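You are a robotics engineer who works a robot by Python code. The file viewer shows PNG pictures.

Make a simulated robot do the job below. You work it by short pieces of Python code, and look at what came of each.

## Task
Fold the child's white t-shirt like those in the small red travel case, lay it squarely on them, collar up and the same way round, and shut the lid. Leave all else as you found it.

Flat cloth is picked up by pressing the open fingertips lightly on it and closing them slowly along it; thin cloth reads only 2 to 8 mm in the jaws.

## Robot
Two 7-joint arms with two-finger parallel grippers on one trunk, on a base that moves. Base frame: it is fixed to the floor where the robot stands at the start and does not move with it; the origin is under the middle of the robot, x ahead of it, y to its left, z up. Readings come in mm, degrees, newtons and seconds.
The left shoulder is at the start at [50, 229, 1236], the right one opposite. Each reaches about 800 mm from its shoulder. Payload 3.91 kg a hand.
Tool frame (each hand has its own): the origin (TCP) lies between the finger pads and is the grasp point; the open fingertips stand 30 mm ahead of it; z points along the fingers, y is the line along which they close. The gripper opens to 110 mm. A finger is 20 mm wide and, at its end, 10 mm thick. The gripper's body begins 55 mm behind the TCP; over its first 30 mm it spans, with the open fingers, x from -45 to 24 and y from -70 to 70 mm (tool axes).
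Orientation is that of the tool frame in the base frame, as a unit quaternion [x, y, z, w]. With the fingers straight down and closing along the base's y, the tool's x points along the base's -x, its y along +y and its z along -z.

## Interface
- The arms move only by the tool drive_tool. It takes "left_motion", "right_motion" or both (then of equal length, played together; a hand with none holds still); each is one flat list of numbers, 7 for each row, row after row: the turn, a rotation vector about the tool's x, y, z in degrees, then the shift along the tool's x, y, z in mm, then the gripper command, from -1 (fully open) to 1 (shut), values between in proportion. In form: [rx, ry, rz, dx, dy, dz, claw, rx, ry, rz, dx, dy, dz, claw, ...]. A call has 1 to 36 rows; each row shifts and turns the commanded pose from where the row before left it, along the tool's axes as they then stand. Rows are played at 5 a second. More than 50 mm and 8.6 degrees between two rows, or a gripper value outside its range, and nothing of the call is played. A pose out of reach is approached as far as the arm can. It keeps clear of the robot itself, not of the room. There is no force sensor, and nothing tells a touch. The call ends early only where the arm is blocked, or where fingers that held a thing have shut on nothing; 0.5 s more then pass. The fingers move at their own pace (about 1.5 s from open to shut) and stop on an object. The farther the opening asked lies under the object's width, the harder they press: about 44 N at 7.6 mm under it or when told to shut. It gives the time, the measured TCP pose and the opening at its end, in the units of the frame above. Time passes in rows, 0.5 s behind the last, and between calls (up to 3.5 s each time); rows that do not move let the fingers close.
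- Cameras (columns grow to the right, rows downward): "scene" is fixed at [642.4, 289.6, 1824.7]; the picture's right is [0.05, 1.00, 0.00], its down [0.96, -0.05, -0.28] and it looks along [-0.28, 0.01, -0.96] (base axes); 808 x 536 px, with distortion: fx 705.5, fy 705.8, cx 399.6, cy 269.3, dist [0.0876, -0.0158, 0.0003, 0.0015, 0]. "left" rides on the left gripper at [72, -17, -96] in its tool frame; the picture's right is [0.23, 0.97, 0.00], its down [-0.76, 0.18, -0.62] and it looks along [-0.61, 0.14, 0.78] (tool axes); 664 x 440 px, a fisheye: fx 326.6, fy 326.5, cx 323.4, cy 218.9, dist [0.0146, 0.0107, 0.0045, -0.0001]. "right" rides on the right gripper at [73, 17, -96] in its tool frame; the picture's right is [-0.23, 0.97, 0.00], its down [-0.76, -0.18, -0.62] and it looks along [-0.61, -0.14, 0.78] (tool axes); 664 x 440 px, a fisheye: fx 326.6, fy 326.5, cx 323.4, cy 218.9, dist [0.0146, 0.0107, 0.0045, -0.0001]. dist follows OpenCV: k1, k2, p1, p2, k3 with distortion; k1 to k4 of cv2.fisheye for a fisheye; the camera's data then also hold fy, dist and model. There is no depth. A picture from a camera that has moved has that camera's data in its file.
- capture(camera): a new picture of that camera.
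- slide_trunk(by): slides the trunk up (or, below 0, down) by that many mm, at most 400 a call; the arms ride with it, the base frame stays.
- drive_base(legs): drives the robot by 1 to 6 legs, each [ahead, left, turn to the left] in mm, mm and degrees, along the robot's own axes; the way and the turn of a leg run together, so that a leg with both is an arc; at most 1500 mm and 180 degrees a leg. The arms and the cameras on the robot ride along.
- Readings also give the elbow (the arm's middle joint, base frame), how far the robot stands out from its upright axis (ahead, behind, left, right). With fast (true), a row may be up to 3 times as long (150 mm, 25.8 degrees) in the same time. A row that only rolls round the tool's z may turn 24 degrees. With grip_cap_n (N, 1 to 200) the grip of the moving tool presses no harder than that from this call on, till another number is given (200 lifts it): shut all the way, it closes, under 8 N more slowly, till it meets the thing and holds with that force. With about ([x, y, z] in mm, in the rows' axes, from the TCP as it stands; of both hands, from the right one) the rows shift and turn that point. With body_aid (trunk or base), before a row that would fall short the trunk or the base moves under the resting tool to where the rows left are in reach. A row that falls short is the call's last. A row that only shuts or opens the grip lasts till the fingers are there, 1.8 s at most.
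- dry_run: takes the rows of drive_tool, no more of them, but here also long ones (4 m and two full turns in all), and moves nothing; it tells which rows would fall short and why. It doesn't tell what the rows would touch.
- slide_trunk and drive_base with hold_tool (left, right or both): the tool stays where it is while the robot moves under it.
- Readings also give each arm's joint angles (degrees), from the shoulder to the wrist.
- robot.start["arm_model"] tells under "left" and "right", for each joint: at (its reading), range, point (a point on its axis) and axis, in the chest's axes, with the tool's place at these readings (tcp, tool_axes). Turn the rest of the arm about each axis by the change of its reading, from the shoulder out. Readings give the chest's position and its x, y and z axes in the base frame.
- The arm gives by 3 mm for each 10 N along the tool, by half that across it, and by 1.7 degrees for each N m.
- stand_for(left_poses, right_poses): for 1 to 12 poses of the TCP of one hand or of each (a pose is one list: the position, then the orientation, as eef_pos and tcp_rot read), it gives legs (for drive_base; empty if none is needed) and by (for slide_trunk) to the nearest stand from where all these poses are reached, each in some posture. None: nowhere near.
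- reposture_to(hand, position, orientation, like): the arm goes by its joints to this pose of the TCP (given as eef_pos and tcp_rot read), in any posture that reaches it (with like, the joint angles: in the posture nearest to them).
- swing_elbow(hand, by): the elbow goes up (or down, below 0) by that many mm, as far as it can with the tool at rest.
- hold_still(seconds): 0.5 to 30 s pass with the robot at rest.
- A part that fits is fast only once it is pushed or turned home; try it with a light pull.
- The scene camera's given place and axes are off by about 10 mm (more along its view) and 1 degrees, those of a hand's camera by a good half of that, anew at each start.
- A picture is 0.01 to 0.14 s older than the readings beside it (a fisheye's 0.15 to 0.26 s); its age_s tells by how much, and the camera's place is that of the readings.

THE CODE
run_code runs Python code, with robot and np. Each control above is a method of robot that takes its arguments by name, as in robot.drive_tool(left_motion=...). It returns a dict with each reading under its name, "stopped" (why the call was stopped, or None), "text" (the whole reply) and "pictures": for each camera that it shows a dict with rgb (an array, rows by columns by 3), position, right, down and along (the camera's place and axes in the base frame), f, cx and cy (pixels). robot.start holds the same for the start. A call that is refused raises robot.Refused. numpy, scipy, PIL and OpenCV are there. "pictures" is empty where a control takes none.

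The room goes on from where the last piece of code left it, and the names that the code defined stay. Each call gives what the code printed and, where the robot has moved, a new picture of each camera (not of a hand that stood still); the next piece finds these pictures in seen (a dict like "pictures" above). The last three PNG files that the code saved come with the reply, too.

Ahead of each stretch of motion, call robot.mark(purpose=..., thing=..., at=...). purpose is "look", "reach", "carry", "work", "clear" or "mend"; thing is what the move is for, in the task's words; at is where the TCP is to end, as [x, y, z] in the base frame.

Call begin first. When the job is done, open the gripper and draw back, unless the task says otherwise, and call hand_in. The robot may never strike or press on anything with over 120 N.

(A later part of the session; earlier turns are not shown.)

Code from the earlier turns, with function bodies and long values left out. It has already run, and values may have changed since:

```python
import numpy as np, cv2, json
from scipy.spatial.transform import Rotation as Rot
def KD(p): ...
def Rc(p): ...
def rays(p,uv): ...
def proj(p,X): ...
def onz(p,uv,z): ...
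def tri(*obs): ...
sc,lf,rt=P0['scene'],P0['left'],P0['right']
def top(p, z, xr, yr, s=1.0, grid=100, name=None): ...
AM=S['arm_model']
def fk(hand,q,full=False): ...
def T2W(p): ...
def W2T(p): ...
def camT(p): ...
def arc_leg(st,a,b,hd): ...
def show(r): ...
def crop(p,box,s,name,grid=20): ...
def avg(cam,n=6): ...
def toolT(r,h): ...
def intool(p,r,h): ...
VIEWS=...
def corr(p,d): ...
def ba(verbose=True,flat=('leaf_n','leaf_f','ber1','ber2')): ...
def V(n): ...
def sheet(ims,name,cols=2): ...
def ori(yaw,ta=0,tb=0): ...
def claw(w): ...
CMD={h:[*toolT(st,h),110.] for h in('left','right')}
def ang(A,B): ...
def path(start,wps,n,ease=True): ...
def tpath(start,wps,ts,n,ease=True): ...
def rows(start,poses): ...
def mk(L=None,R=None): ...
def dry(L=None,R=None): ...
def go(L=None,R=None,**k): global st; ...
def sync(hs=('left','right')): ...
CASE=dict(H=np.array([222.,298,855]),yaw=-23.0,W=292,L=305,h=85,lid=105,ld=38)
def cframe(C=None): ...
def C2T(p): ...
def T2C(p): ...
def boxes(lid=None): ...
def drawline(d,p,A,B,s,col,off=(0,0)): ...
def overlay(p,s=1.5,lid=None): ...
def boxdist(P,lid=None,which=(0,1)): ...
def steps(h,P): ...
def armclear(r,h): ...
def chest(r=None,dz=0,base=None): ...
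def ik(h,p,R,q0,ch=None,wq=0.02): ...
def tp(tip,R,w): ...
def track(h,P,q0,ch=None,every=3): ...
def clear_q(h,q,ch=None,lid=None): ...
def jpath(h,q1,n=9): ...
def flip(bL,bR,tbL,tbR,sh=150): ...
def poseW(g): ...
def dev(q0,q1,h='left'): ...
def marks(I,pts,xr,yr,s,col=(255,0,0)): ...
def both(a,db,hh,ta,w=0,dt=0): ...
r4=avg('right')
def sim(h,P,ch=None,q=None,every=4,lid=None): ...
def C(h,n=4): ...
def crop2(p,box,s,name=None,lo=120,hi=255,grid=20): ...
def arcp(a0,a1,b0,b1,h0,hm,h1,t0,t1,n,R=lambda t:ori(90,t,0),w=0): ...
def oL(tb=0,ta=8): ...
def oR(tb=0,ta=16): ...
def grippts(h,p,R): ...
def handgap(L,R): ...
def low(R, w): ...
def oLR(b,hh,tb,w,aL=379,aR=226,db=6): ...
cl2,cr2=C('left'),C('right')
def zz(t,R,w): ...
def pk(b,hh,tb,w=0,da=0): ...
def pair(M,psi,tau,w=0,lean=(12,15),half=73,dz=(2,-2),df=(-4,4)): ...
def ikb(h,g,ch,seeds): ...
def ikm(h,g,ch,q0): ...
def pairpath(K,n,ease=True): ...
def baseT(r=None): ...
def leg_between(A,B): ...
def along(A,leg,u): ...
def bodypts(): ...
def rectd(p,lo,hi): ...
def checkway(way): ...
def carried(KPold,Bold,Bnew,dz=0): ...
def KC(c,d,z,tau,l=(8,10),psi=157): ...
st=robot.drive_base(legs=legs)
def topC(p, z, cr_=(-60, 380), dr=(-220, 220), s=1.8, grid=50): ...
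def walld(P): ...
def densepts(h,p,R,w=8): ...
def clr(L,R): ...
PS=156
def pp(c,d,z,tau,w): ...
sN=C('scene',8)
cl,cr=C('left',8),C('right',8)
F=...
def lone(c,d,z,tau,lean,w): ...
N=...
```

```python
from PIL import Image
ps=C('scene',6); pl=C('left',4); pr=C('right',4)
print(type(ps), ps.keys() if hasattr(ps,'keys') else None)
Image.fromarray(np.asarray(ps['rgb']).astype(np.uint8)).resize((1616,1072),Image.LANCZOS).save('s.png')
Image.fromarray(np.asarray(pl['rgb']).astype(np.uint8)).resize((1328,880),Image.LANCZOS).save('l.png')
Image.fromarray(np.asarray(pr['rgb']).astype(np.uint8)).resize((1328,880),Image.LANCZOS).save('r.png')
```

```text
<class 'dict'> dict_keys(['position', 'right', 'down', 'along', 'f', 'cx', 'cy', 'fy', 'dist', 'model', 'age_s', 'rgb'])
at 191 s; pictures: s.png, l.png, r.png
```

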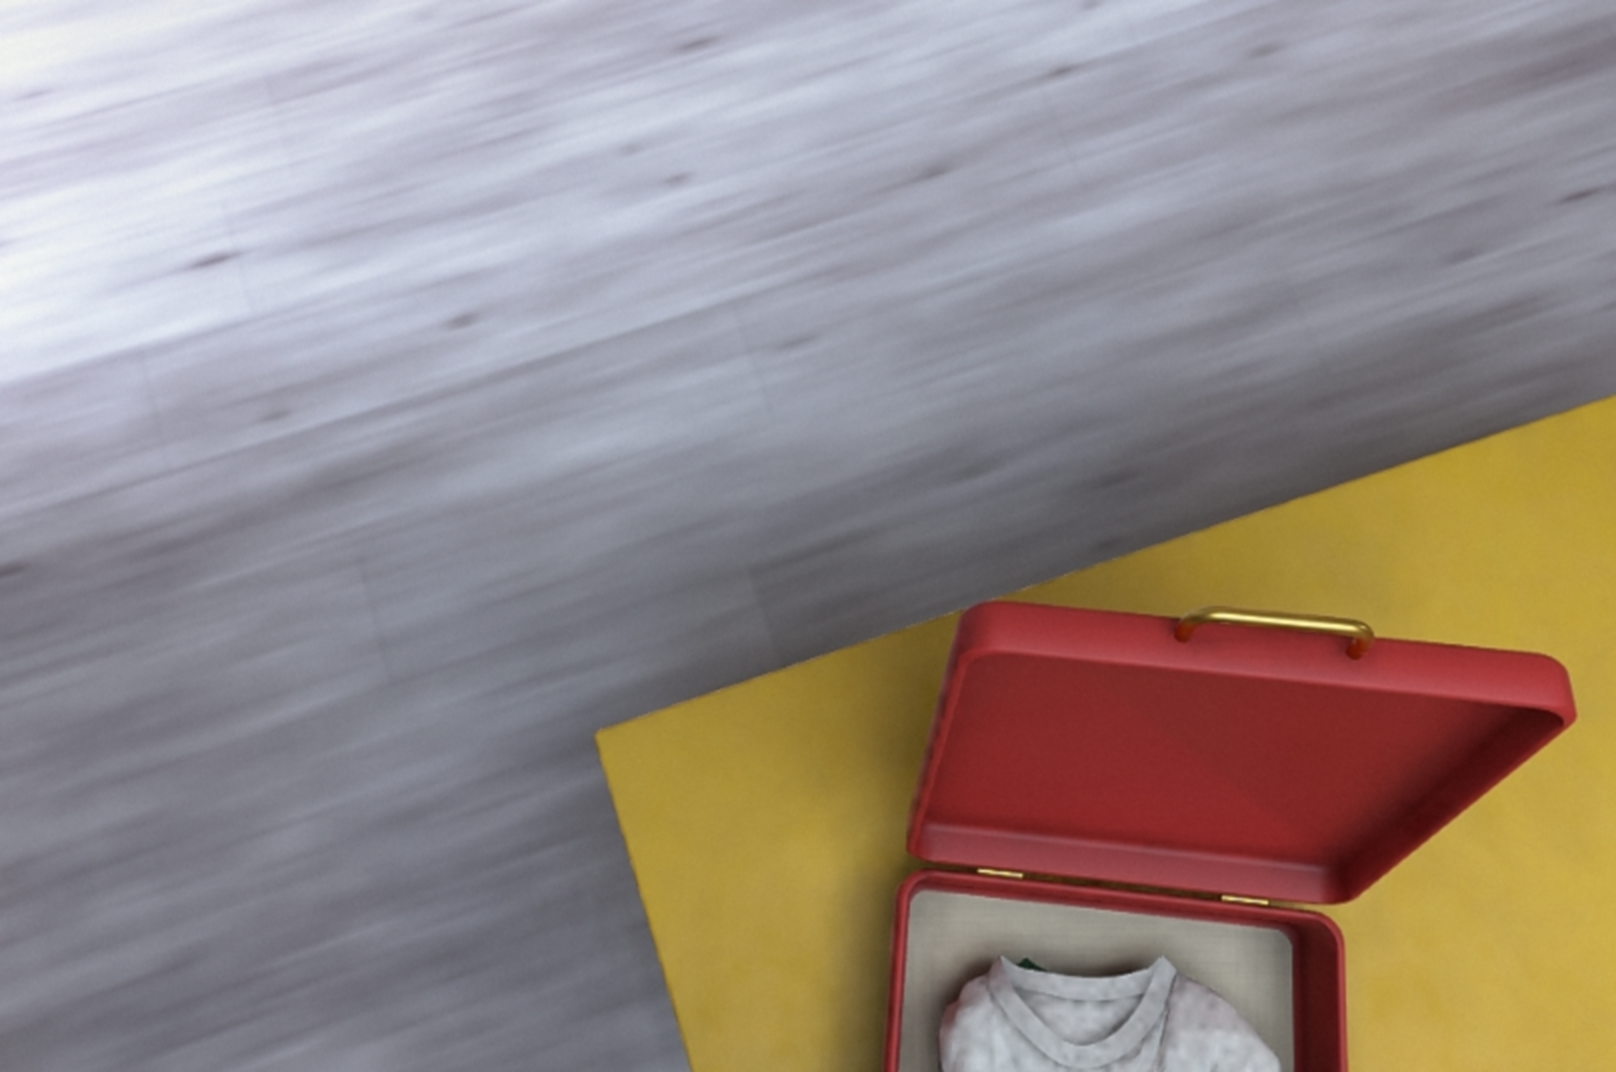

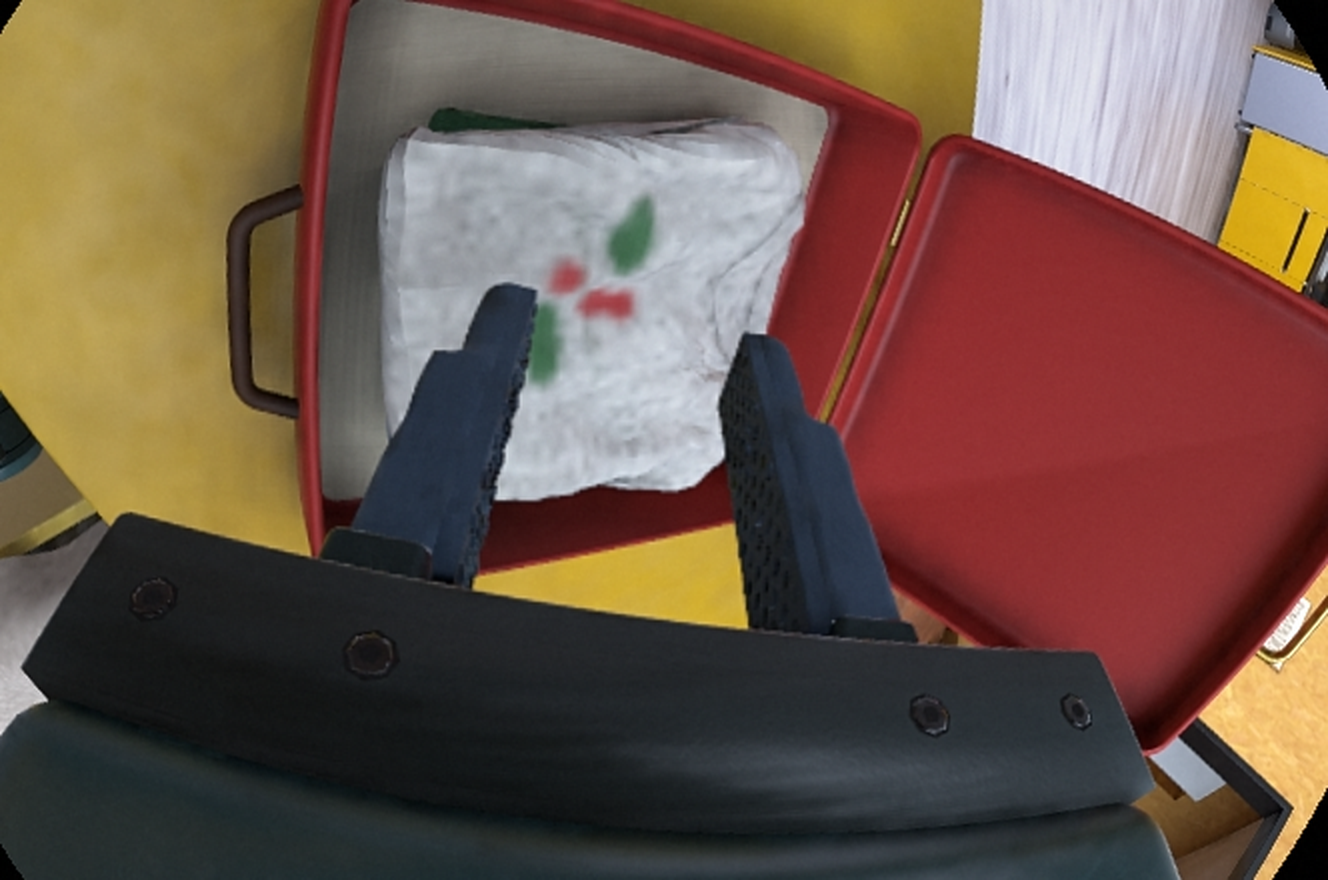

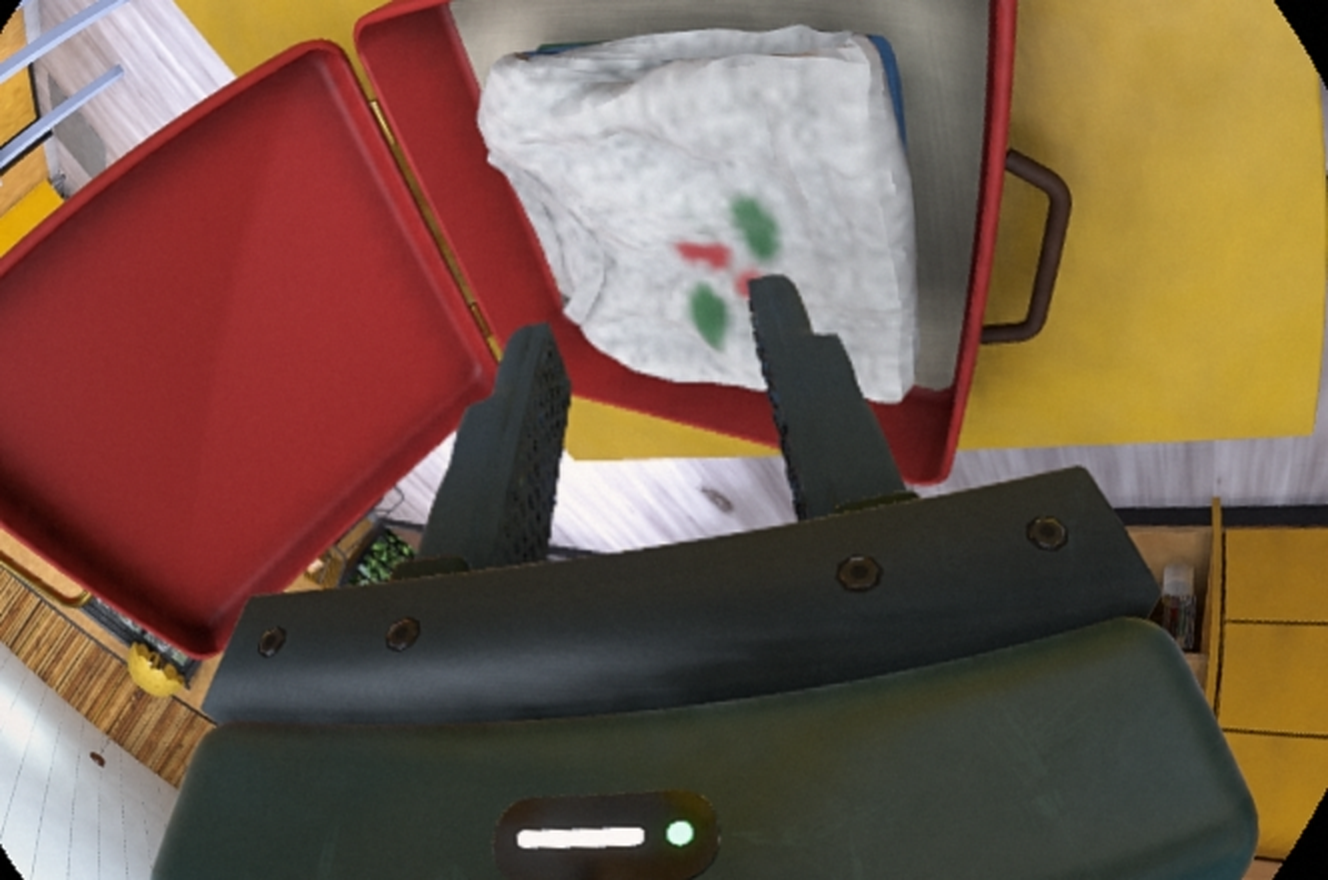

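```python
a=crop(ps,(570,285,710,345),8,'a.png',10)
b=crop(pl,(600,270,664,350),10,'b.png',10)
c=crop(pr,(0,255,70,325),10,'c.png',10)
```

```text
at 191 s; pictures: a.png, b.png, c.png
```

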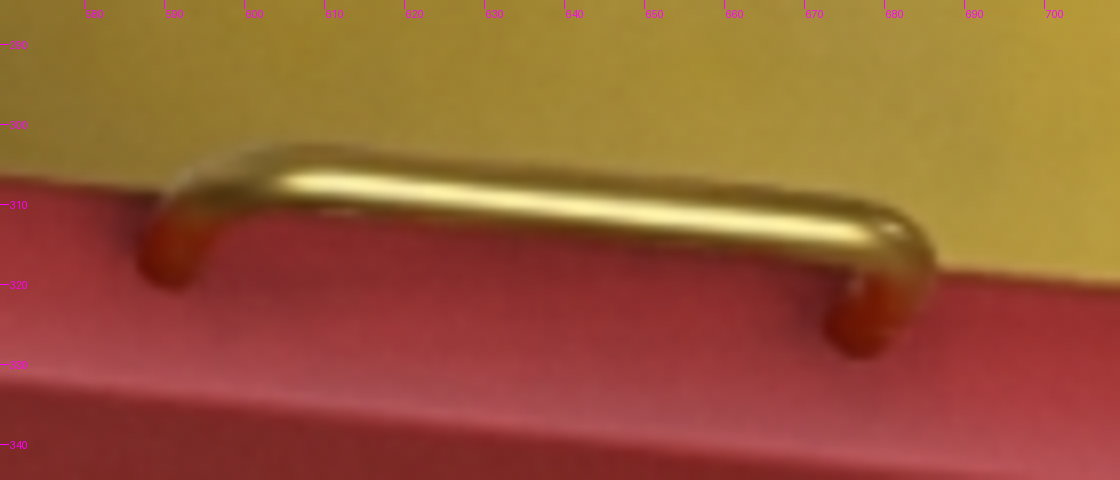

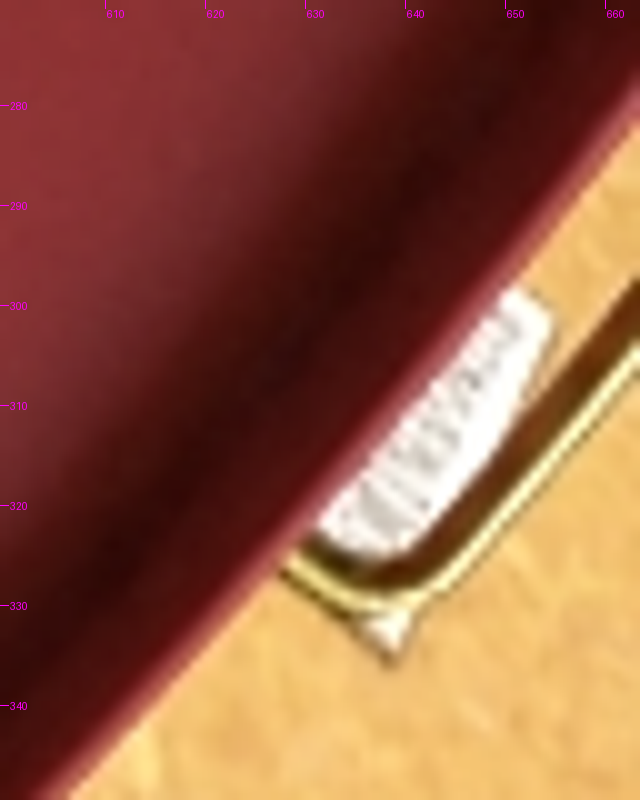

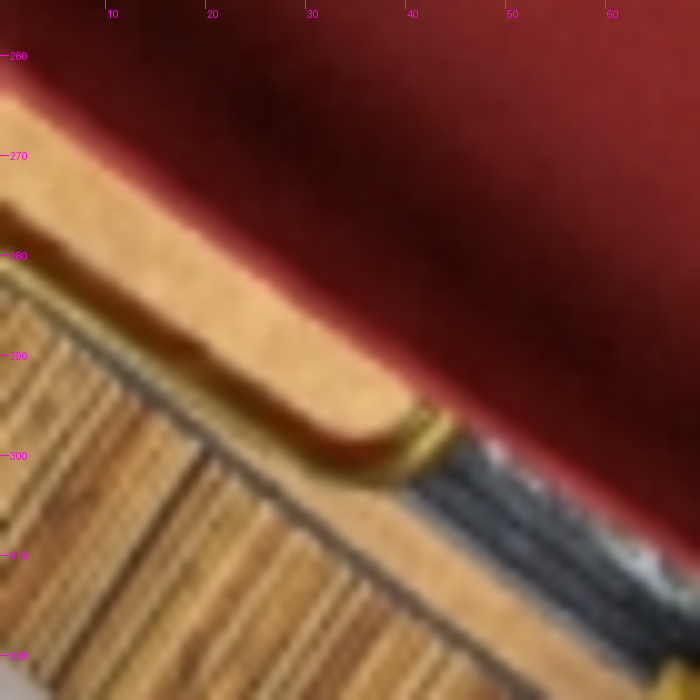

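```python
A1=tri((ps,(685,314)),(pl,(639,332)));A2=tri((ps,(597,305.5)),(pr,(36.5,303)))
print(A1,T2C(A1[0]));print(A2,T2C(A2[0]))
crop(ps,(440,415,690,470),5,'a.png',10)
crop(pl,(390,80,480,220),7,'b.png',10)
crop(pr,(170,35,270,195),6,'c.png',10)
```

```text
(array([ 142.8,  390.6, 1181.1]), [0.6, 0.6]) [-108.3306213    44.83610699 1181.1       ]
(array([ 108.6,  321.1, 1172.6]), [0.5, 0.5]) [-112.65607385  -32.50198492 1172.6       ]
at 191 s; pictures: a.png, b.png, c.png
```

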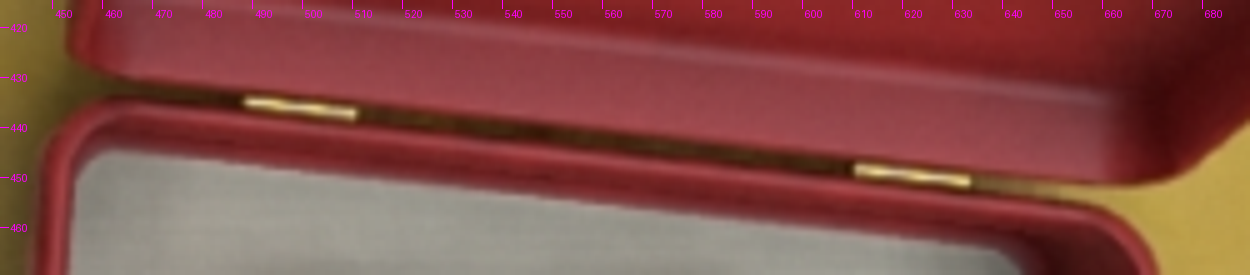

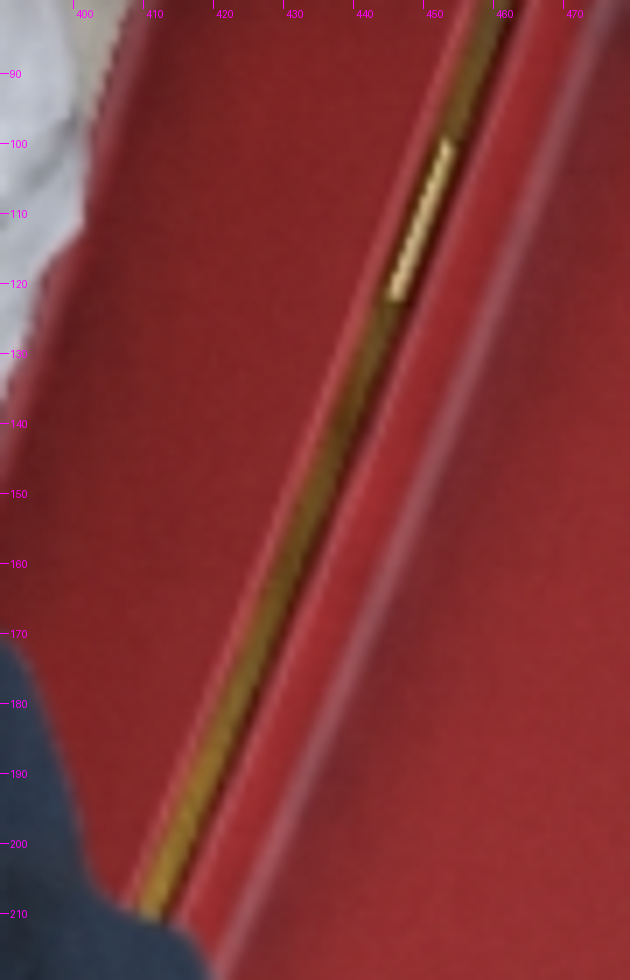

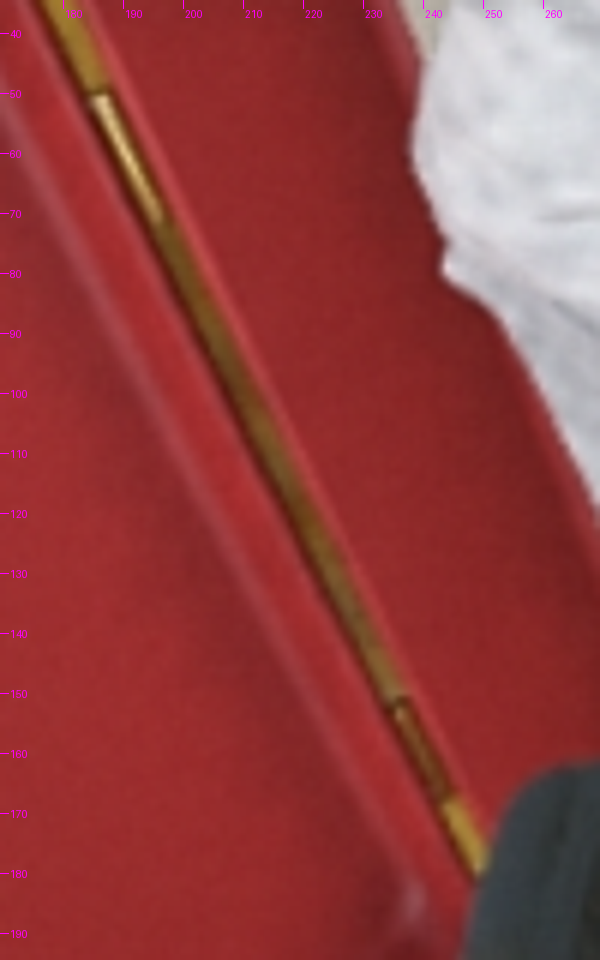

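```python
for o in [((ps,(488.5,434.7)),(pl,(453.7,99.7))),((ps,(511,437.2)),(pl,(446,122.5))),((ps,(633.7,450.6)),(pr,(185.8,49.7))),((ps,(610.5,448.2)),(pr,(196,71.5))),((ps,(511,437.2)),(pr,(236,151))),((ps,(488.5,434.7)),(pr,(244,167.5)))]:
    X,e=tri(*o);print(T2C(X).round(1),e)
print(AM['left']['range'])
overlay(pl,2).save('a.png');overlay(pr,2).save('b.png');overlay(ps,1.5).save('c.png')
```

```text
[ -4.4 -94.3 859.4] [1.7, 1.7]
[ -3.7 -64.7 859.4] [1.7, 1.7]
[-6.000e-01  9.990e+01  8.457e+02] [1.1, 1.1]
[ -1.   69.6 846. ] [1.0, 1.0]
[ -4.6 -60.6 844. ] [0.0, 0.0]
[ -5.1 -91.2 845.1] [0.4, 0.4]
[[-66.0, 170.0], [-23.0, 147.0], [-147.0, 147.0], [2.0, 144.0], [-164.0, 164.0], [-115.0, 115.0], [-172.0, 172.0]]
at 191 s; pictures: a.png, b.png, c.png
```

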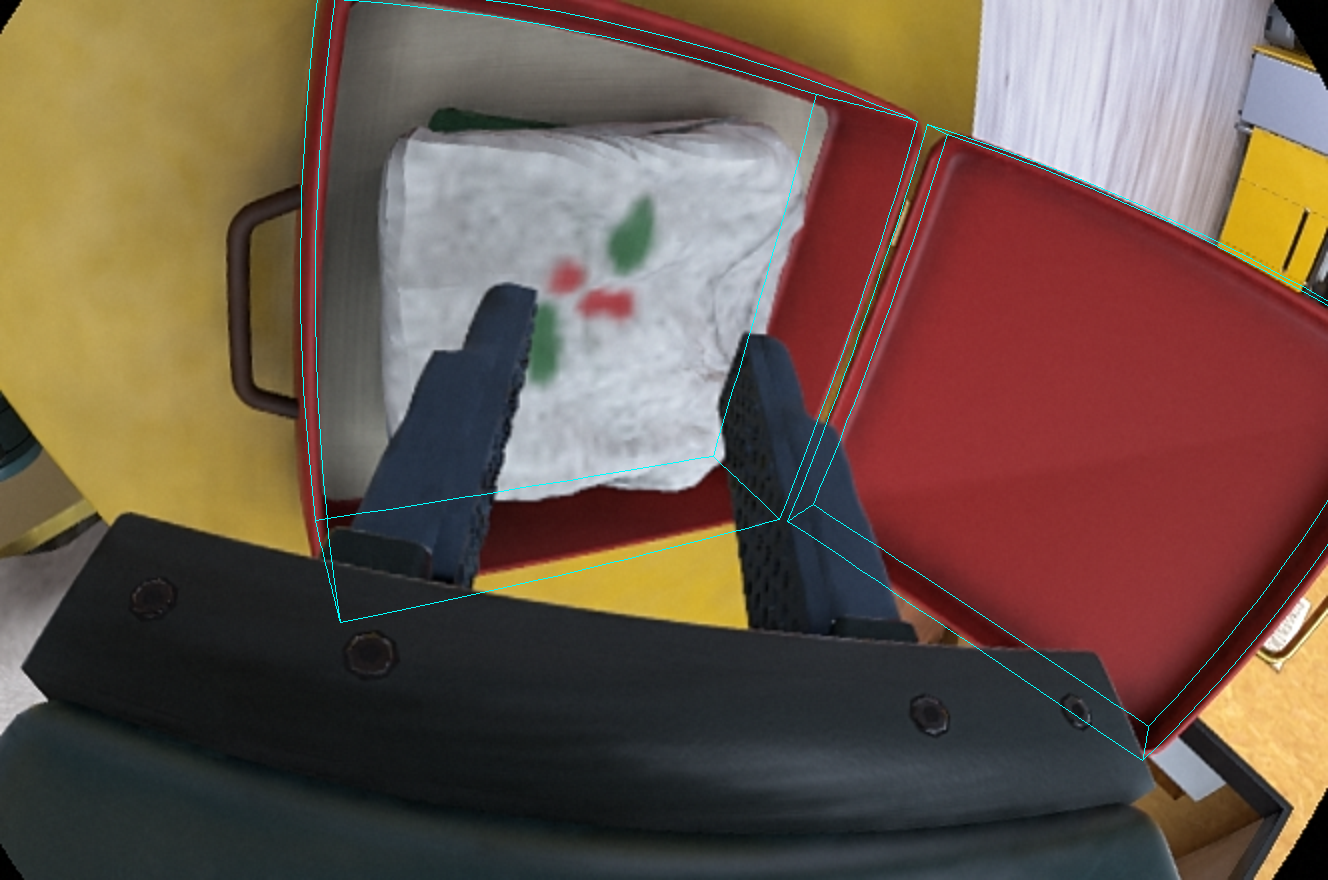

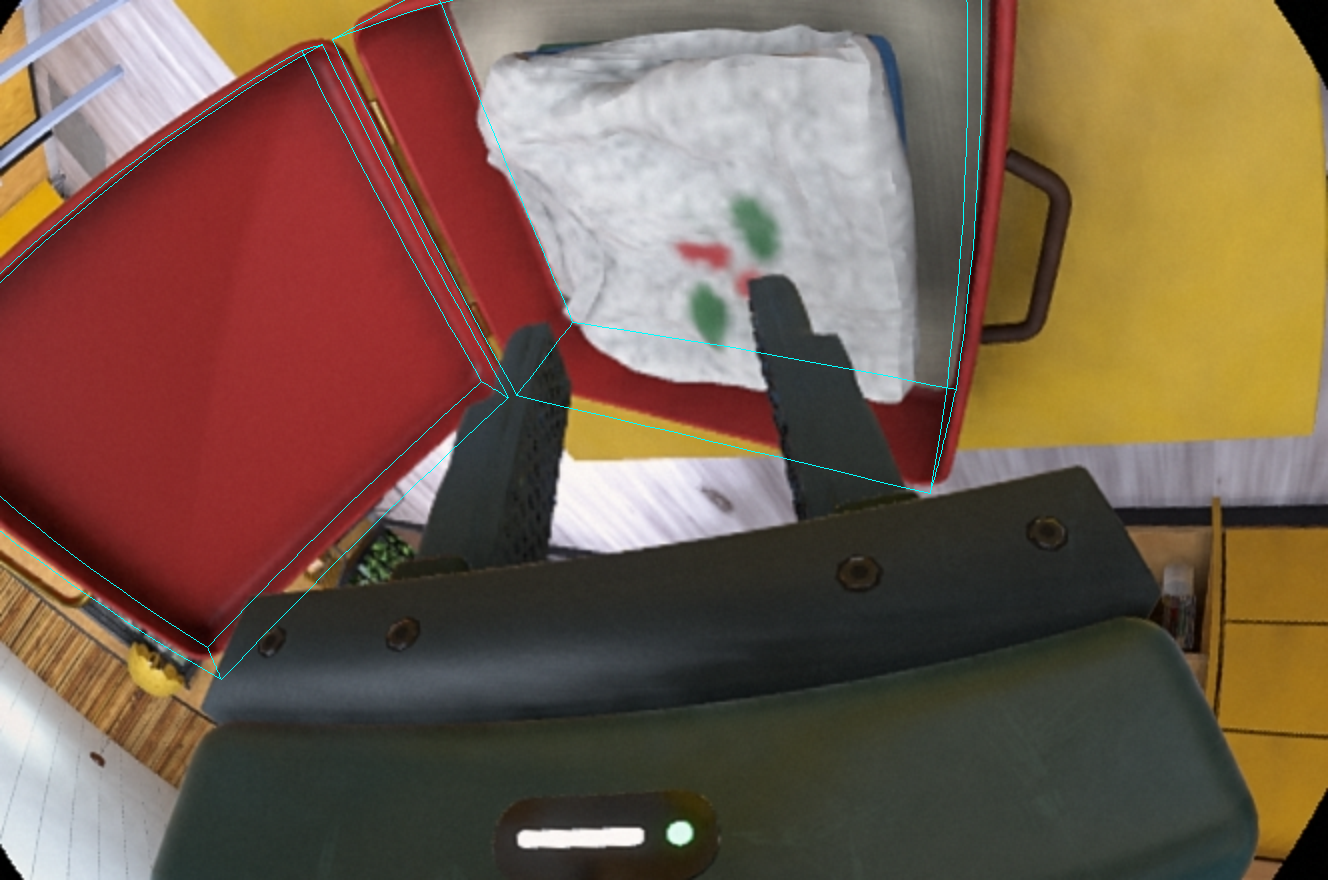

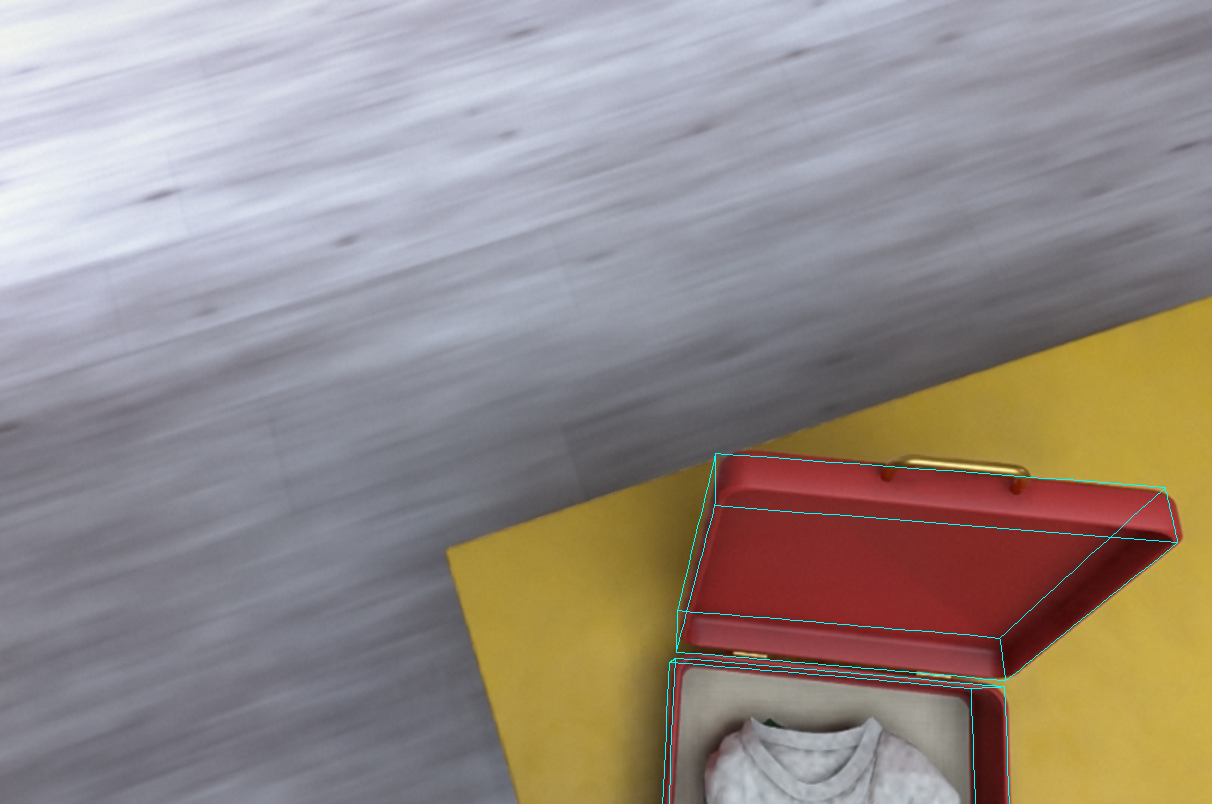

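```python
LY=np.radians(-24.0);Lc=np.array([np.cos(LY),np.sin(LY),0]);Ld=np.array([-np.sin(LY),np.cos(LY),0]);Lz=np.array([0,0,1.])
HG=C2T([-3,3,855.]);RB=340
def lidpose(phi,al,lean,w,back=0,bite=13,r=None,H=None,dd=0):
    r=r or RB;H=HG if H is None else H
    p,a,l=np.radians([phi,al,lean]);bar=H+r*(np.cos(p)*Lc+np.sin(p)*Lz)+dd*Ld;u=np.cos(a)*Lc+np.sin(a)*Lz
    z=-u*np.cos(l)+Ld*np.sin(l);x=-Ld*np.cos(l)-u*np.sin(l);R=np.c_[x,np.cross(z,x),z]
    return [bar-(30-bite+back)*z,R,w]
res=[]
q00=np.array([60,40,-60,90,30,-70,-90.])
for base in [(380,-255,77),(450,-255,85),(520,-255,90),(560,-255,100),(450,-255,95),(380,-255,88)]:
  for cz in (1237,1320,1400):
    for lean in (20,30):
        ch=chest(base=(*base,cz));q=q00;ms=[]
        for phi,al,bk in [(108,95,70),(108,95,0),(80,78,0),(55,62,0),(30,46,0),(3.6,32,0),(3.6,32,60)]:
            m,q,el=ikm('left',lidpose(phi,al,lean,0,bk),ch,q);ms.append(round(m))
        res.append((min(ms),base,cz,lean,ms))
for r in sorted(res,key=lambda r:-r[0])[:25]:print(r)
print([r for r in res if r[2]==1237])
```

```text
(11, (560, -255, 100), 1320, 30, [30, 29, 30, 30, 20, 14, 11])
(9, (560, -255, 100), 1237, 30, [23, 22, 30, 30, 20, 13, 9])
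(8, (520, -255, 90), 1320, 30, [30, 30, 30, 24, 18, 13, 8])
(7, (560, -255, 100), 1400, 30, [30, 29, 30, 30, 20, 7, 8])
(6, (520, -255, 90), 1400, 30, [30, 30, 30, 28, 17, 7, 6])
(2, (560, -255, 100), 1320, 20, [15, 14, 30, 32, 16, 7, 2])
(1, (520, -255, 90), 1320, 20, [30, 30, 32, 32, 18, 7, 1])
(-1, (450, -255, 85), 1320, 30, [30, 30, 30, 28, 14, 4, -1])
(-1, (520, -255, 90), 1237, 30, [30, 30, 30, 25, 21, 3, -1])
(-2, (520, -255, 90), 1237, 20, [28, 32, 30, 30, 18, 4, -2])
(-3, (450, -255, 85), 1237, 30, [30, 30, 30, 29, 14, 3, -3])
(-4, (520, -255, 90), 1400, 20, [30, 30, 30, 30, 17, -4, -3])
(-4, (560, -255, 100), 1400, 20, [22, 15, 30, 32, 18, -4, -1])
(-7, (450, -255, 95), 1237, 30, [30, 30, 30, 31, 6, -2, -7])
(-8, (380, -255, 77), 1237, 30, [30, 30, 30, 31, 10, -1, -8])
(-8, (450, -255, 85), 1237, 20, [30, 33, 30, 30, 11, -1, -8])
(-8, (450, -255, 95), 1320, 30, [30, 30, 30, 31, 7, -6, -8])
(-9, (450, -255, 85), 1320, 20, [30, 30, 31, 30, 12, -3, -9])
(-11, (380, -255, 77), 1320, 30, [30, 30, 26, 30, 11, -7, -11])
(-15, (380, -255, 77), 1237, 20, [29, 32, 30, 30, 8, -7, -15])
(-15, (450, -255, 95), 1237, 20, [30, 30, 30, 30, 3, -9, -15])
(-17, (380, -255, 88), 1237, 30, [30, 30, 30, 29, 1, -11, -17])
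(-99, (380, -255, 77), 1320, 20, [30, 30, 30, 30, 8, -99, -99])
(-99, (380, -255, 77), 1400, 20, [30, 30, 30, 29, 8, -99, -99])
(-99, (380, -255, 77), 1400, 30, [30, 30, 26, 28, 12, -99, -99])
[(-15, (380, -255, 77), 1237, 20, [29, 32, 30, 30, 8, -7, -15]), (-8, (380, -255, 77), 1237, 30, [30, 30, 30, 31, 10, -1, -8]), (-8, (450, -255, 85), 1237, 20, [30, 33, 30, 30, 11, -1, -8]), (-3, (450, -255, 85), 1237, 30, [30, 30, 30, 29, 14, 3, -3]), (-2, (520, -255, 90), 1237, 20, [28, 32, 30, 30, 18, 4, -2]), (-1, (520, -255, 90), 1237, 30, [30, 30, 30, 25, 21, 3, -1]), (-99, (560, -255, 100), 1237, 20, [-99, -1, 30, 30, 16, 5, -2]), (9, (560, -255, 100), 1237, 30, [23, 22, 30, 30, 20, 13, 9]), (-15, (450, -255, 95), 1237, 20, [30, 30, 30, 30, 3, -9, -15]), (-7, (450, -255, 95), 1237, 30, [30, 30, 30, 31, 6, -2, -7]), (-99, (380, -255, 88), 1237, 20, [30, 30, 30, 25, -2, -25, -99]), (-17, (380, -255, 88), 1237, 30, [30, 30, 30, 29, 1, -11, -17])]
at 191 s; pictures: none, as the robot has not moved
```

```python
res=[]
for base in [(560,-262,95),(560,-262,105),(640,-270,100),(640,-270,110),(640,-270,120),(720,-262,105),(720,-262,115)]:
  for cz in (1237,1300,1360):
    for lean in (25,32):
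      for a0 in (90,):
        ch=chest(base=(*base,cz));q=q00;ms=[]
        for phi,al,bk in [(108,a0,60),(108,a0,0),(80,73,0),(55,60,0),(30,48,0),(3.6,36,0),(3.6,36,50)]:
            m,q,el=ikm('left',lidpose(phi,al,lean,0,bk),ch,q);ms.append(round(m))
        res.append((min(ms),base,cz,lean,a0,ms))
for r in sorted(res,key=lambda r:-r[0])[:25]:print(r)
```

```text
(17, (560, -262, 95), 1360, 32, 90, [30, 30, 30, 27, 21, 19, 17])
(16, (560, -262, 95), 1300, 32, 90, [30, 30, 30, 25, 22, 20, 16])
(12, (560, -262, 105), 1300, 32, 90, [30, 23, 30, 30, 19, 14, 12])
(11, (560, -262, 95), 1360, 25, 90, [30, 30, 30, 30, 21, 14, 11])
(10, (560, -262, 95), 1300, 25, 90, [30, 30, 30, 30, 22, 15, 10])
(10, (560, -262, 105), 1237, 32, 90, [22, 17, 30, 30, 19, 14, 10])
(10, (560, -262, 105), 1360, 32, 90, [30, 24, 30, 33, 21, 10, 12])
(6, (560, -262, 105), 1300, 25, 90, [18, 11, 30, 31, 16, 9, 6])
(5, (560, -262, 95), 1237, 25, 90, [29, 28, 30, 31, 23, 8, 5])
(5, (560, -262, 105), 1360, 25, 90, [24, 14, 30, 32, 17, 5, 6])
(3, (560, -262, 95), 1237, 32, 90, [30, 30, 30, 26, 25, 8, 3])
(1, (640, -270, 100), 1360, 32, 90, [17, 1, 30, 30, 26, 29, 28])
(-1, (560, -262, 105), 1237, 25, 90, [3, -1, 30, 30, 16, 8, 4])
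(-3, (640, -270, 100), 1300, 32, 90, [10, -3, 30, 28, 26, 29, 26])
(-99, (640, -270, 100), 1237, 25, 90, [-99, -99, 30, 30, 27, 12, 8])
(-99, (640, -270, 100), 1237, 32, 90, [-10, -99, 30, 29, 26, 13, 6])
(-99, (640, -270, 100), 1300, 25, 90, [-99, -99, 30, 30, 26, 16, 8])
(-99, (640, -270, 100), 1360, 25, 90, [-1, -99, 30, 30, 25, 24, 22])
(-99, (640, -270, 110), 1237, 25, 90, [-99, -99, 30, 30, 26, 18, 13])
(-99, (640, -270, 110), 1237, 32, 90, [-99, -99, 30, 30, 29, 23, 20])
(-99, (640, -270, 110), 1300, 25, 90, [-99, -99, 30, 30, 25, 19, 16])
(-99, (640, -270, 110), 1300, 32, 90, [-99, -99, 30, 30, 29, 24, 23])
(-99, (640, -270, 110), 1360, 25, 90, [-99, -99, 30, 30, 26, 15, 16])
(-99, (640, -270, 110), 1360, 32, 90, [-99, -99, 30, 30, 30, 20, 22])
(-99, (640, -270, 120), 1237, 25, 90, [-99, -99, 30, 30, 18, 12, 9])
at 191 s; pictures: none, as the robot has not moved
```

```python
res=[]
for base in [(560,-265,98),(560,-265,102),(585,-270,96),(585,-270,100),(585,-290,98),(610,-275,96)]:
  for cz in (1237,1275):
    for lean in (28,34):
      for a0,a1 in ((88,36),(88,44)):
        ch=chest(base=(*base,cz));q=q00;ms=[]
        for phi,bk in [(108,50),(108,0),(80,0),(55,0),(30,0),(3.6,0),(3.6,50)]:
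            al=np.interp(phi,[3.6,108],[a1,a0])
            m,q,el=ikm('left',lidpose(phi,al,lean,0,bk),ch,q);ms.append(round(m))
        res.append((min(ms),base,cz,lean,a0,a1,ms,q))
for r in sorted(res,key=lambda r:-r[0])[:22]:print(r)
print()
for r in sorted([r for r in res if r[2]==1237],key=lambda r:-r[0])[:8]:print(r)
```

```text
(21, (585, -270, 100), 1275, 34, 88, 44, [30, 27, 30, 30, 30, 25, 21], array([ 13.,  -2., -66.,  97., -43., -90.,  12.]))
(20, (585, -270, 96), 1275, 34, 88, 36, [30, 30, 30, 25, 25, 24, 20], array([  9.,  -3., -64.,  94., -54., -90.,  11.]))
(20, (585, -290, 98), 1275, 34, 88, 36, [27, 20, 30, 30, 27, 23, 20], array([ 14.,  -3., -66.,  89., -49., -90.,  13.]))
(20, (585, -290, 98), 1275, 34, 88, 44, [27, 20, 30, 30, 30, 26, 22], array([ 15.,  -1., -64.,  95., -40., -90.,  13.]))
(19, (585, -270, 100), 1275, 34, 88, 36, [30, 27, 30, 29, 26, 22, 19], array([ 12.,  -4., -68.,  91., -51., -90.,  12.]))
(18, (560, -265, 98), 1275, 34, 88, 44, [30, 30, 30, 28, 29, 22, 18], array([ 11.,  -5., -66.,  94., -46., -92.,  13.]))
(17, (560, -265, 102), 1275, 34, 88, 44, [30, 30, 30, 30, 27, 20, 17], array([ 14.,  -6., -70.,  92., -43., -91.,  14.]))
(17, (585, -270, 100), 1237, 34, 88, 36, [28, 23, 30, 30, 28, 21, 17], array([ 10.,  -6., -65.,  97., -54., -92.,   4.]))
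(16, (560, -265, 98), 1275, 34, 88, 36, [30, 30, 30, 28, 24, 19, 16], array([ 10.,  -7., -67.,  88., -54., -91.,  13.]))
(15, (560, -265, 102), 1275, 34, 88, 36, [30, 30, 30, 30, 22, 17, 15], array([ 13.,  -8., -71.,  86., -51., -91.,  14.]))
(14, (560, -265, 98), 1237, 34, 88, 36, [30, 30, 30, 28, 25, 18, 14], array([  9.,  -9., -65.,  94., -56., -93.,   5.]))
(14, (560, -265, 102), 1237, 34, 88, 44, [30, 28, 30, 30, 27, 19, 14], array([ 12.,  -9., -66.,  97., -46., -94.,   7.]))
(14, (585, -270, 100), 1275, 28, 88, 36, [24, 19, 30, 30, 26, 18, 14], array([ 11.,  -9., -64.,  86., -53., -94.,  10.]))
(13, (560, -265, 102), 1237, 34, 88, 36, [30, 28, 30, 30, 23, 16, 13], array([ 11., -10., -68.,  92., -54., -93.,   6.]))
(13, (585, -290, 98), 1237, 34, 88, 44, [22, 16, 30, 30, 31, 20, 13], array([  77.,   -4., -120.,  100.,   29., -102.,   71.]))
(13, (610, -275, 96), 1275, 28, 88, 44, [22, 17, 30, 30, 29, 19, 13], array([  74.,   -2., -122.,   98.,   31., -102.,   74.]))
(12, (560, -265, 102), 1275, 28, 88, 44, [28, 24, 30, 30, 24, 16, 12], array([ 14., -11., -67.,  87., -44., -95.,  12.]))
(12, (585, -270, 96), 1237, 28, 88, 44, [26, 23, 30, 30, 30, 16, 12], array([  82.,   -8., -122.,  100.,   42., -103.,   77.]))
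(12, (585, -270, 96), 1275, 28, 88, 44, [30, 27, 30, 30, 29, 17, 12], array([  72.,   -6., -121.,   95.,   32., -103.,   73.]))
(12, (585, -270, 100), 1237, 28, 88, 44, [17, 14, 30, 30, 30, 17, 12], array([  79.,  -10., -120.,   97.,   39., -103.,   73.]))
(12, (585, -270, 100), 1275, 28, 88, 44, [24, 19, 30, 30, 30, 17, 12], array([  70.,   -8., -119.,   92.,   28., -103.,   68.]))
(12, (610, -275, 96), 1237, 28, 88, 44, [15, 12, 30, 30, 28, 17, 14], array([  83.,   -4., -124.,  104.,   41., -101.,   78.]))

(17, (585, -270, 100), 1237, 34, 88, 36, [28, 23, 30, 30, 28, 21, 17], array([ 10.,  -6., -65.,  97., -54., -92.,   4.]))
(14, (560, -265, 98), 1237, 34, 88, 36, [30, 30, 30, 28, 25, 18, 14], array([  9.,  -9., -65.,  94., -56., -93.,   5.]))
(14, (560, -265, 102), 1237, 34, 88, 44, [30, 28, 30, 30, 27, 19, 14], array([ 12.,  -9., -66.,  97., -46., -94.,   7.]))
(13, (560, -265, 102), 1237, 34, 88, 36, [30, 28, 30, 30, 23, 16, 13], array([ 11., -10., -68.,  92., -54., -93.,   6.]))
(13, (585, -290, 98), 1237, 34, 88, 44, [22, 16, 30, 30, 31, 20, 13], array([  77.,   -4., -120.,  100.,   29., -102.,   71.]))
(12, (585, -270, 96), 1237, 28, 88, 44, [26, 23, 30, 30, 30, 16, 12], array([  82.,   -8., -122.,  100.,   42., -103.,   77.]))
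(12, (585, -270, 100), 1237, 28, 88, 44, [17, 14, 30, 30, 30, 17, 12], array([  79.,  -10., -120.,   97.,   39., -103.,   73.]))
(12, (610, -275, 96), 1237, 28, 88, 44, [15, 12, 30, 30, 28, 17, 14], array([  83.,   -4., -124.,  104.,   41., -101.,   78.]))
at 191 s; pictures: none, as the robot has not moved
```

```python
FB=np.array([585,-275,99.]);B0=baseT()
def rebase(g,A,B):
    Z=Rot.from_euler('z',B[2]-A[2],degrees=True).as_matrix()
    return [Z@(np.array(g[0])-[A[0],A[1],0])+[B[0],B[1],0],Z@g[1],g[2]]
gLf=lidpose(108,88,32,42,back=125);gLf[0]=gLf[0]+Lc*25
gRf=[np.array([815,110,1060.]),Rot.from_rotvec(Ld*np.radians(30)).as_matrix()@ori(-24,0,0),44]
print('L',gLf[0].round(),gLf[1].round(2));print('R',gRf[0].round(),gRf[1].round(2))
gL=rebase(gLf,FB,B0);gR=rebase(gRf,FB,B0);print(gL[0].round(),gR[0].round())
print(ang(gL[1],CMD['left'][1]),ang(gR[1],CMD['right'][1]))
n=16
PL=path(CMD['left'],[gL],n);PR=path(CMD['right'],[gR],n)
print(steps('left',PL),steps('right',PR))
qL=sim('left',PL,every=2);qR=sim('right',PR,every=2)
print([round(handgap(a,b)) for a,b in zip(PL,PR)])
print([round(boxdist(grippts('left',g[0],g[1])).min()) for g in PL]);print([round(boxdist(grippts('right',g[0],g[1])).min()) for g in PR])
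r=dry(PL,PR)
```

```text
L [ 123.  273. 1299.] [[-0.36 -0.91  0.19]
 [-0.77  0.41  0.5 ]
 [-0.53  0.03 -0.85]]
R [ 815.  110. 1060.] [[ 0.79 -0.41 -0.46]
 [-0.35 -0.91  0.2 ]
 [-0.5  -0.   -0.87]]
[ 261.  -83. 1299.] [ 705.  472. 1060.]
69.61632599471565 40.609854701226084
(np.float64(6.9), np.float64(40.6)) (np.float64(4.0), np.float64(28.1))
  l [ 440.  129. 1029.] [ 78.  34. -84. 110.  51. -88. -17.] 0.0 [ 546. -188. 1184.] [419.0, 343.0, 175.0]
  l [ 422.  107. 1057.] [ 80.  38. -80. 110.  56. -87. -17.] 0.0 [ 551. -211. 1194.] [441.0, 370.0, 202.0]
  l [ 393.   72. 1101.] [ 82.  44. -74. 106.  64. -87. -17.] 0.0 [ 560. -239. 1209.] [472.0, 409.0, 245.0]
  l [ 356.   29. 1156.] [ 85.  48. -67.  98.  73. -87. -18.] 0.0 [ 570. -260. 1225.] [498.0, 434.0, 304.0]
  l [ 320.  -14. 1211.] [ 89.  49. -62.  86.  80. -90. -19.] 0.0 [ 572. -265. 1243.] [513.0, 460.0, 317.0]
  l [ 291.  -48. 1255.] [ 94.  48. -60.  73.  83. -93. -20.] 0.0 [ 570. -259. 1261.] [520.0, 490.0, 334.0]
  l [ 272.  -70. 1282.] [ 98.  45. -59.  62.  84. -94. -21.] 0.0 [ 566. -248. 1277.] [524.0, 513.0, 350.0]
  l [ 261.  -83. 1299.] [100.  44. -58.  55.  84. -96. -22.] 0.0 [ 564. -240. 1289.] [527.0, 528.0, 362.0]
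left min clear 165.0 max err 0
  r [ 515.  290. 1012.] [ 106.   27. -120.  114. -120.   57. -164.] 0.0 [ 739.  526. 1304.] [515.0, 325.0, 157.0]
  r [ 535.  309. 1017.] [ 107.   33. -120.  118. -119.   56. -163.] 0.0 [ 762.  550. 1305.] [527.0, 333.0, 162.0]
  r [ 565.  338. 1024.] [ 109.   43. -121.  124. -116.   54. -165.] 0.0 [ 806.  585. 1304.] [543.0, 350.0, 170.0]
  r [ 604.  375. 1034.] [ 117.   55. -128.  130. -109.   48. -170.] 0.0 [ 870.  614. 1311.] [555.0, 378.0, 192.0]
  r [ 643.  413. 1044.] [ 133.   64. -145.  136. -105.   43. -170.] 12.4 [ 931.  624. 1326.] [556.0, 408.0, 221.0]
  r [ 674.  442. 1052.] [ 136.   76. -145.  139. -105.   52. -170.] 30.9 [ 984.  635. 1288.] [556.0, 430.0, 246.0]
  r [ 694.  461. 1057.] [ 140.   83. -145.  141. -103.   58. -170.] 43.5 [1012.  636. 1263.] [556.0, 445.0, 262.0]
  r [ 705.  472. 1060.] [ 142.   87. -145.  141. -101.   62. -170.] 51.0 [1027.  634. 1248.] [556.0, 454.0, 273.0]
right min clear 155.0 max err 51.0
Traceback (most recent call last):
  File "code95", line 14, in <module>
    print([round(handgap(a,b)) for a,b in zip(PL,PR)])
                 ~~~~~~~^^^^^
  File "code47", line 11, in handgap
    return [round(float(cdist(grippts('left',l[0],l[1]),grippts('right',r[0],r[1])).min())) for l,r in zip(L,R)]
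                              ~~~~~~~^^^^^^^^^^^^^^^^^^
  File "code47", line 8, in grippts
    return np.array(P,float)@R.T+p
           ~~~~~~~~~~~~~~~~~^~~~
ValueError: matmul: Input operand 1 does not have enough dimensions (has 0, gufunc core with signature (n?,k),(k,m?)->(n?,m?) requires 1)
at 191 s; pictures: none, as the robot has not moved
```

```python
res=[];q0=np.array(st['right_joint angles'])
for (a,b) in [(790,170),(820,190),(800,120),(850,150)]:
  for z in (1040,1100):
    for yaw in (-35,-50,-65,-80):
      for ln in (15,30):
        y=np.radians(yaw);ax=np.array([-np.sin(y),np.cos(y),0])
        g=[np.array([a,b,z],float),Rot.from_rotvec(ax*np.radians(ln)).as_matrix()@ori(yaw,0,0),44]
        P=path(CMD['right'],[rebase(g,FB,B0)],5);q=q0;mn=99;E=0
        rg=np.array(AM['right']['range'])
        for p in P:
            q,e,el=ik('right',p[0],p[1],q);E=max(E,e)
        m=np.minimum(q-rg[:,0],rg[:,1]-q).min()
        res.append((round(m-E,1),a,b,z,yaw,ln,q.round(),el))
for r in sorted(res,key=lambda r:-r[0])[:14]:print(r)
for yaw in (-35,-50):
    for r in sorted([r for r in res if r[4]==yaw],key=lambda r:-r[0])[:3]:print(r)
```

```text
(np.float64(23.6), 820, 190, 1040, -65, 15, array([ 114.,   73., -120.,  120.,  -95.,   68., -148.]), array([ 953.,  637., 1271.]))
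(np.float64(23.2), 820, 190, 1100, -80, 15, array([ 120.,   72., -115.,  121.,  -91.,   78., -132.]), array([ 950.,  635., 1288.]))
(np.float64(22.5), 820, 190, 1040, -80, 15, array([ 113.,   72., -119.,  122.,  -99.,   70., -130.]), array([ 944.,  637., 1272.]))
(np.float64(21.8), 820, 190, 1100, -65, 15, array([ 121.,   73., -116.,  120.,  -88.,   76., -150.]), array([ 957.,  636., 1285.]))
(np.float64(19.4), 790, 170, 1100, -65, 15, array([ 121.,   70., -115.,  125.,  -88.,   76., -142.]), array([ 944.,  634., 1292.]))
(np.float64(18.7), 790, 170, 1040, -65, 15, array([ 113.,   70., -119.,  125.,  -97.,   68., -140.]), array([ 938.,  636., 1276.]))
(np.float64(18.5), 790, 170, 1100, -80, 15, array([ 120.,   68., -114.,  126.,  -91.,   78., -125.]), array([ 935.,  632., 1295.]))
(np.float64(17.8), 790, 170, 1040, -80, 15, array([ 112.,   68., -118.,  126., -101.,   71., -122.]), array([ 928.,  634., 1277.]))
(np.float64(16.8), 850, 150, 1100, -65, 15, array([ 124.,   84., -115.,  127.,  -89.,   81., -153.]), array([1009.,  636., 1258.]))
(np.float64(16.1), 850, 150, 1040, -65, 15, array([ 116.,   84., -120.,  128.,  -98.,   72., -151.]), array([1009.,  637., 1249.]))
(np.float64(15.6), 820, 190, 1040, -65, 30, array([ 111.,   82., -119.,  128., -110.,   56., -144.]), array([ 998.,  638., 1248.]))
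(np.float64(15.5), 820, 190, 1100, -65, 30, array([ 119.,   83., -114.,  128., -100.,   65., -147.]), array([1002.,  637., 1257.]))
(np.float64(15.5), 850, 150, 1100, -80, 15, array([ 123.,   82., -115.,  128.,  -92.,   83., -135.]), array([1002.,  637., 1262.]))
(np.float64(14.7), 850, 150, 1040, -80, 15, array([ 115.,   83., -119.,  129., -101.,   74., -133.]), array([1001.,  638., 1252.]))
(np.float64(-6.1), 800, 120, 1040, -35, 15, array([ 138.,   75., -145.,  133.,  -92.,   62., -170.]), array([ 980.,  634., 1294.]))
(np.float64(-7.3), 800, 120, 1100, -35, 15, array([  54.,   75.,  -39.,  132.,  -90.,   94., -170.]), array([ 970.,  637., 1193.]))
(np.float64(-11.8), 790, 170, 1040, -35, 15, array([ 127.,   67., -135.,  124.,  -90.,   60., -170.]), array([ 937.,  630., 1305.]))
(np.float64(13.5), 790, 170, 1040, -50, 30, array([ 111.,   82., -120.,  130., -104.,   53., -158.]), array([ 995.,  638., 1250.]))
(np.float64(13.1), 790, 170, 1040, -50, 15, array([ 114.,   71., -120.,  124.,  -93.,   66., -159.]), array([ 944.,  636., 1275.]))
(np.float64(11.3), 790, 170, 1100, -50, 15, array([ 121.,   71., -116.,  123.,  -85.,   74., -161.]), array([ 950.,  635., 1289.]))
at 191 s; pictures: none, as the robot has not moved
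```

```python
L_=[]
for k,v in list(globals().items()):
    if isinstance(v,dict) and 'rgb' in v and v.get('model')=='fisheye':
        L_.append((k,np.round(v['position']),np.round(v['along'],2)))
for x in L_:print(x)
for n in VIEWS:
    p=V(n);print(n,np.round(p['position']),np.round(p['along'],2))
```

```text
('lf', array([ 250.,  383., 1241.]), array([ 0.61,  0.14, -0.78]))
('rt', array([ 278.,   66., 1320.]), array([ 0.6 , -0.14, -0.79]))
('r4', array([ 229.,  682., 1010.]), array([-0.15, -0.76, -0.64]))
('l4', array([ 202., 1054., 1030.]), array([ 0.14, -0.61, -0.78]))
('cl', array([ 482.,   67., 1092.]), array([-0.3 ,  0.67, -0.68]))
('cr', array([ 593.,  341., 1077.]), array([-0.71, -0.5 , -0.49]))
('cl2', array([ 430.,  860., 1017.]), array([-0.5 , -0.03, -0.87]))
('cr2', array([127., 899., 997.]), array([ 0.75, -0.22, -0.63]))
('pl', array([ 482.,   67., 1092.]), array([-0.3 ,  0.67, -0.68]))
('pr', array([ 593.,  341., 1077.]), array([-0.71, -0.5 , -0.49]))
S [ 193.   95. 1826.] [-0.26  0.09 -0.96]
L0 [-158.  293. 1234.] [ 0.62 -0.03 -0.78]
R0 [-223.  -23. 1327.] [ 0.56 -0.3  -0.77]
L1 [  29. 1243. 1233.] [ 0.61  0.14 -0.78]
R1 [  54.  922. 1329.] [ 0.62 -0.14 -0.77]
L2 [ 197. 1092. 1080.] [ 0.19 -0.59 -0.79]
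R2 [ 281.  722. 1166.] [-0.09 -0.75 -0.66]
L3 [ 227. 1008.  949.] [ 0.13 -0.61 -0.78]
R3 [258. 649. 940.] [-0.14 -0.77 -0.62]
at 191 s; pictures: none, as the robot has not moved
```

```python
ims=[Image.fromarray(p['rgb']) for p in (lf,rt,V('R0'),V('L0'),cr2,r4)]
W=Image.new('RGB',(1328,1320))
for i,im in enumerate(ims):W.paste(im,((i%2)*664,(i//2)*440))
W.save('a.png')
import os,glob
print([ (f,int(os.path.getmtime(f))%100000) for f in sorted(glob.glob('*.*'),key=os.path.getmtime)][-60:])
```

```text
[('now.json', 0), ('printed.txt', 16454), ('s_scene.png', 16469), ('s_right.png', 16470), ('s_left.png', 16470), ('t_scene.png', 16508), ('t_right.png', 16509), ('t_left.png', 16509), ('t.jpg', 35705), ('tmp.jpg', 36736), ('s.png', 41155), ('l.png', 41155), ('r.png', 41156), ('b.png', 41207), ('c.png', 41208), ('a.png', 41435)]
at 191 s; pictures: a.png
```

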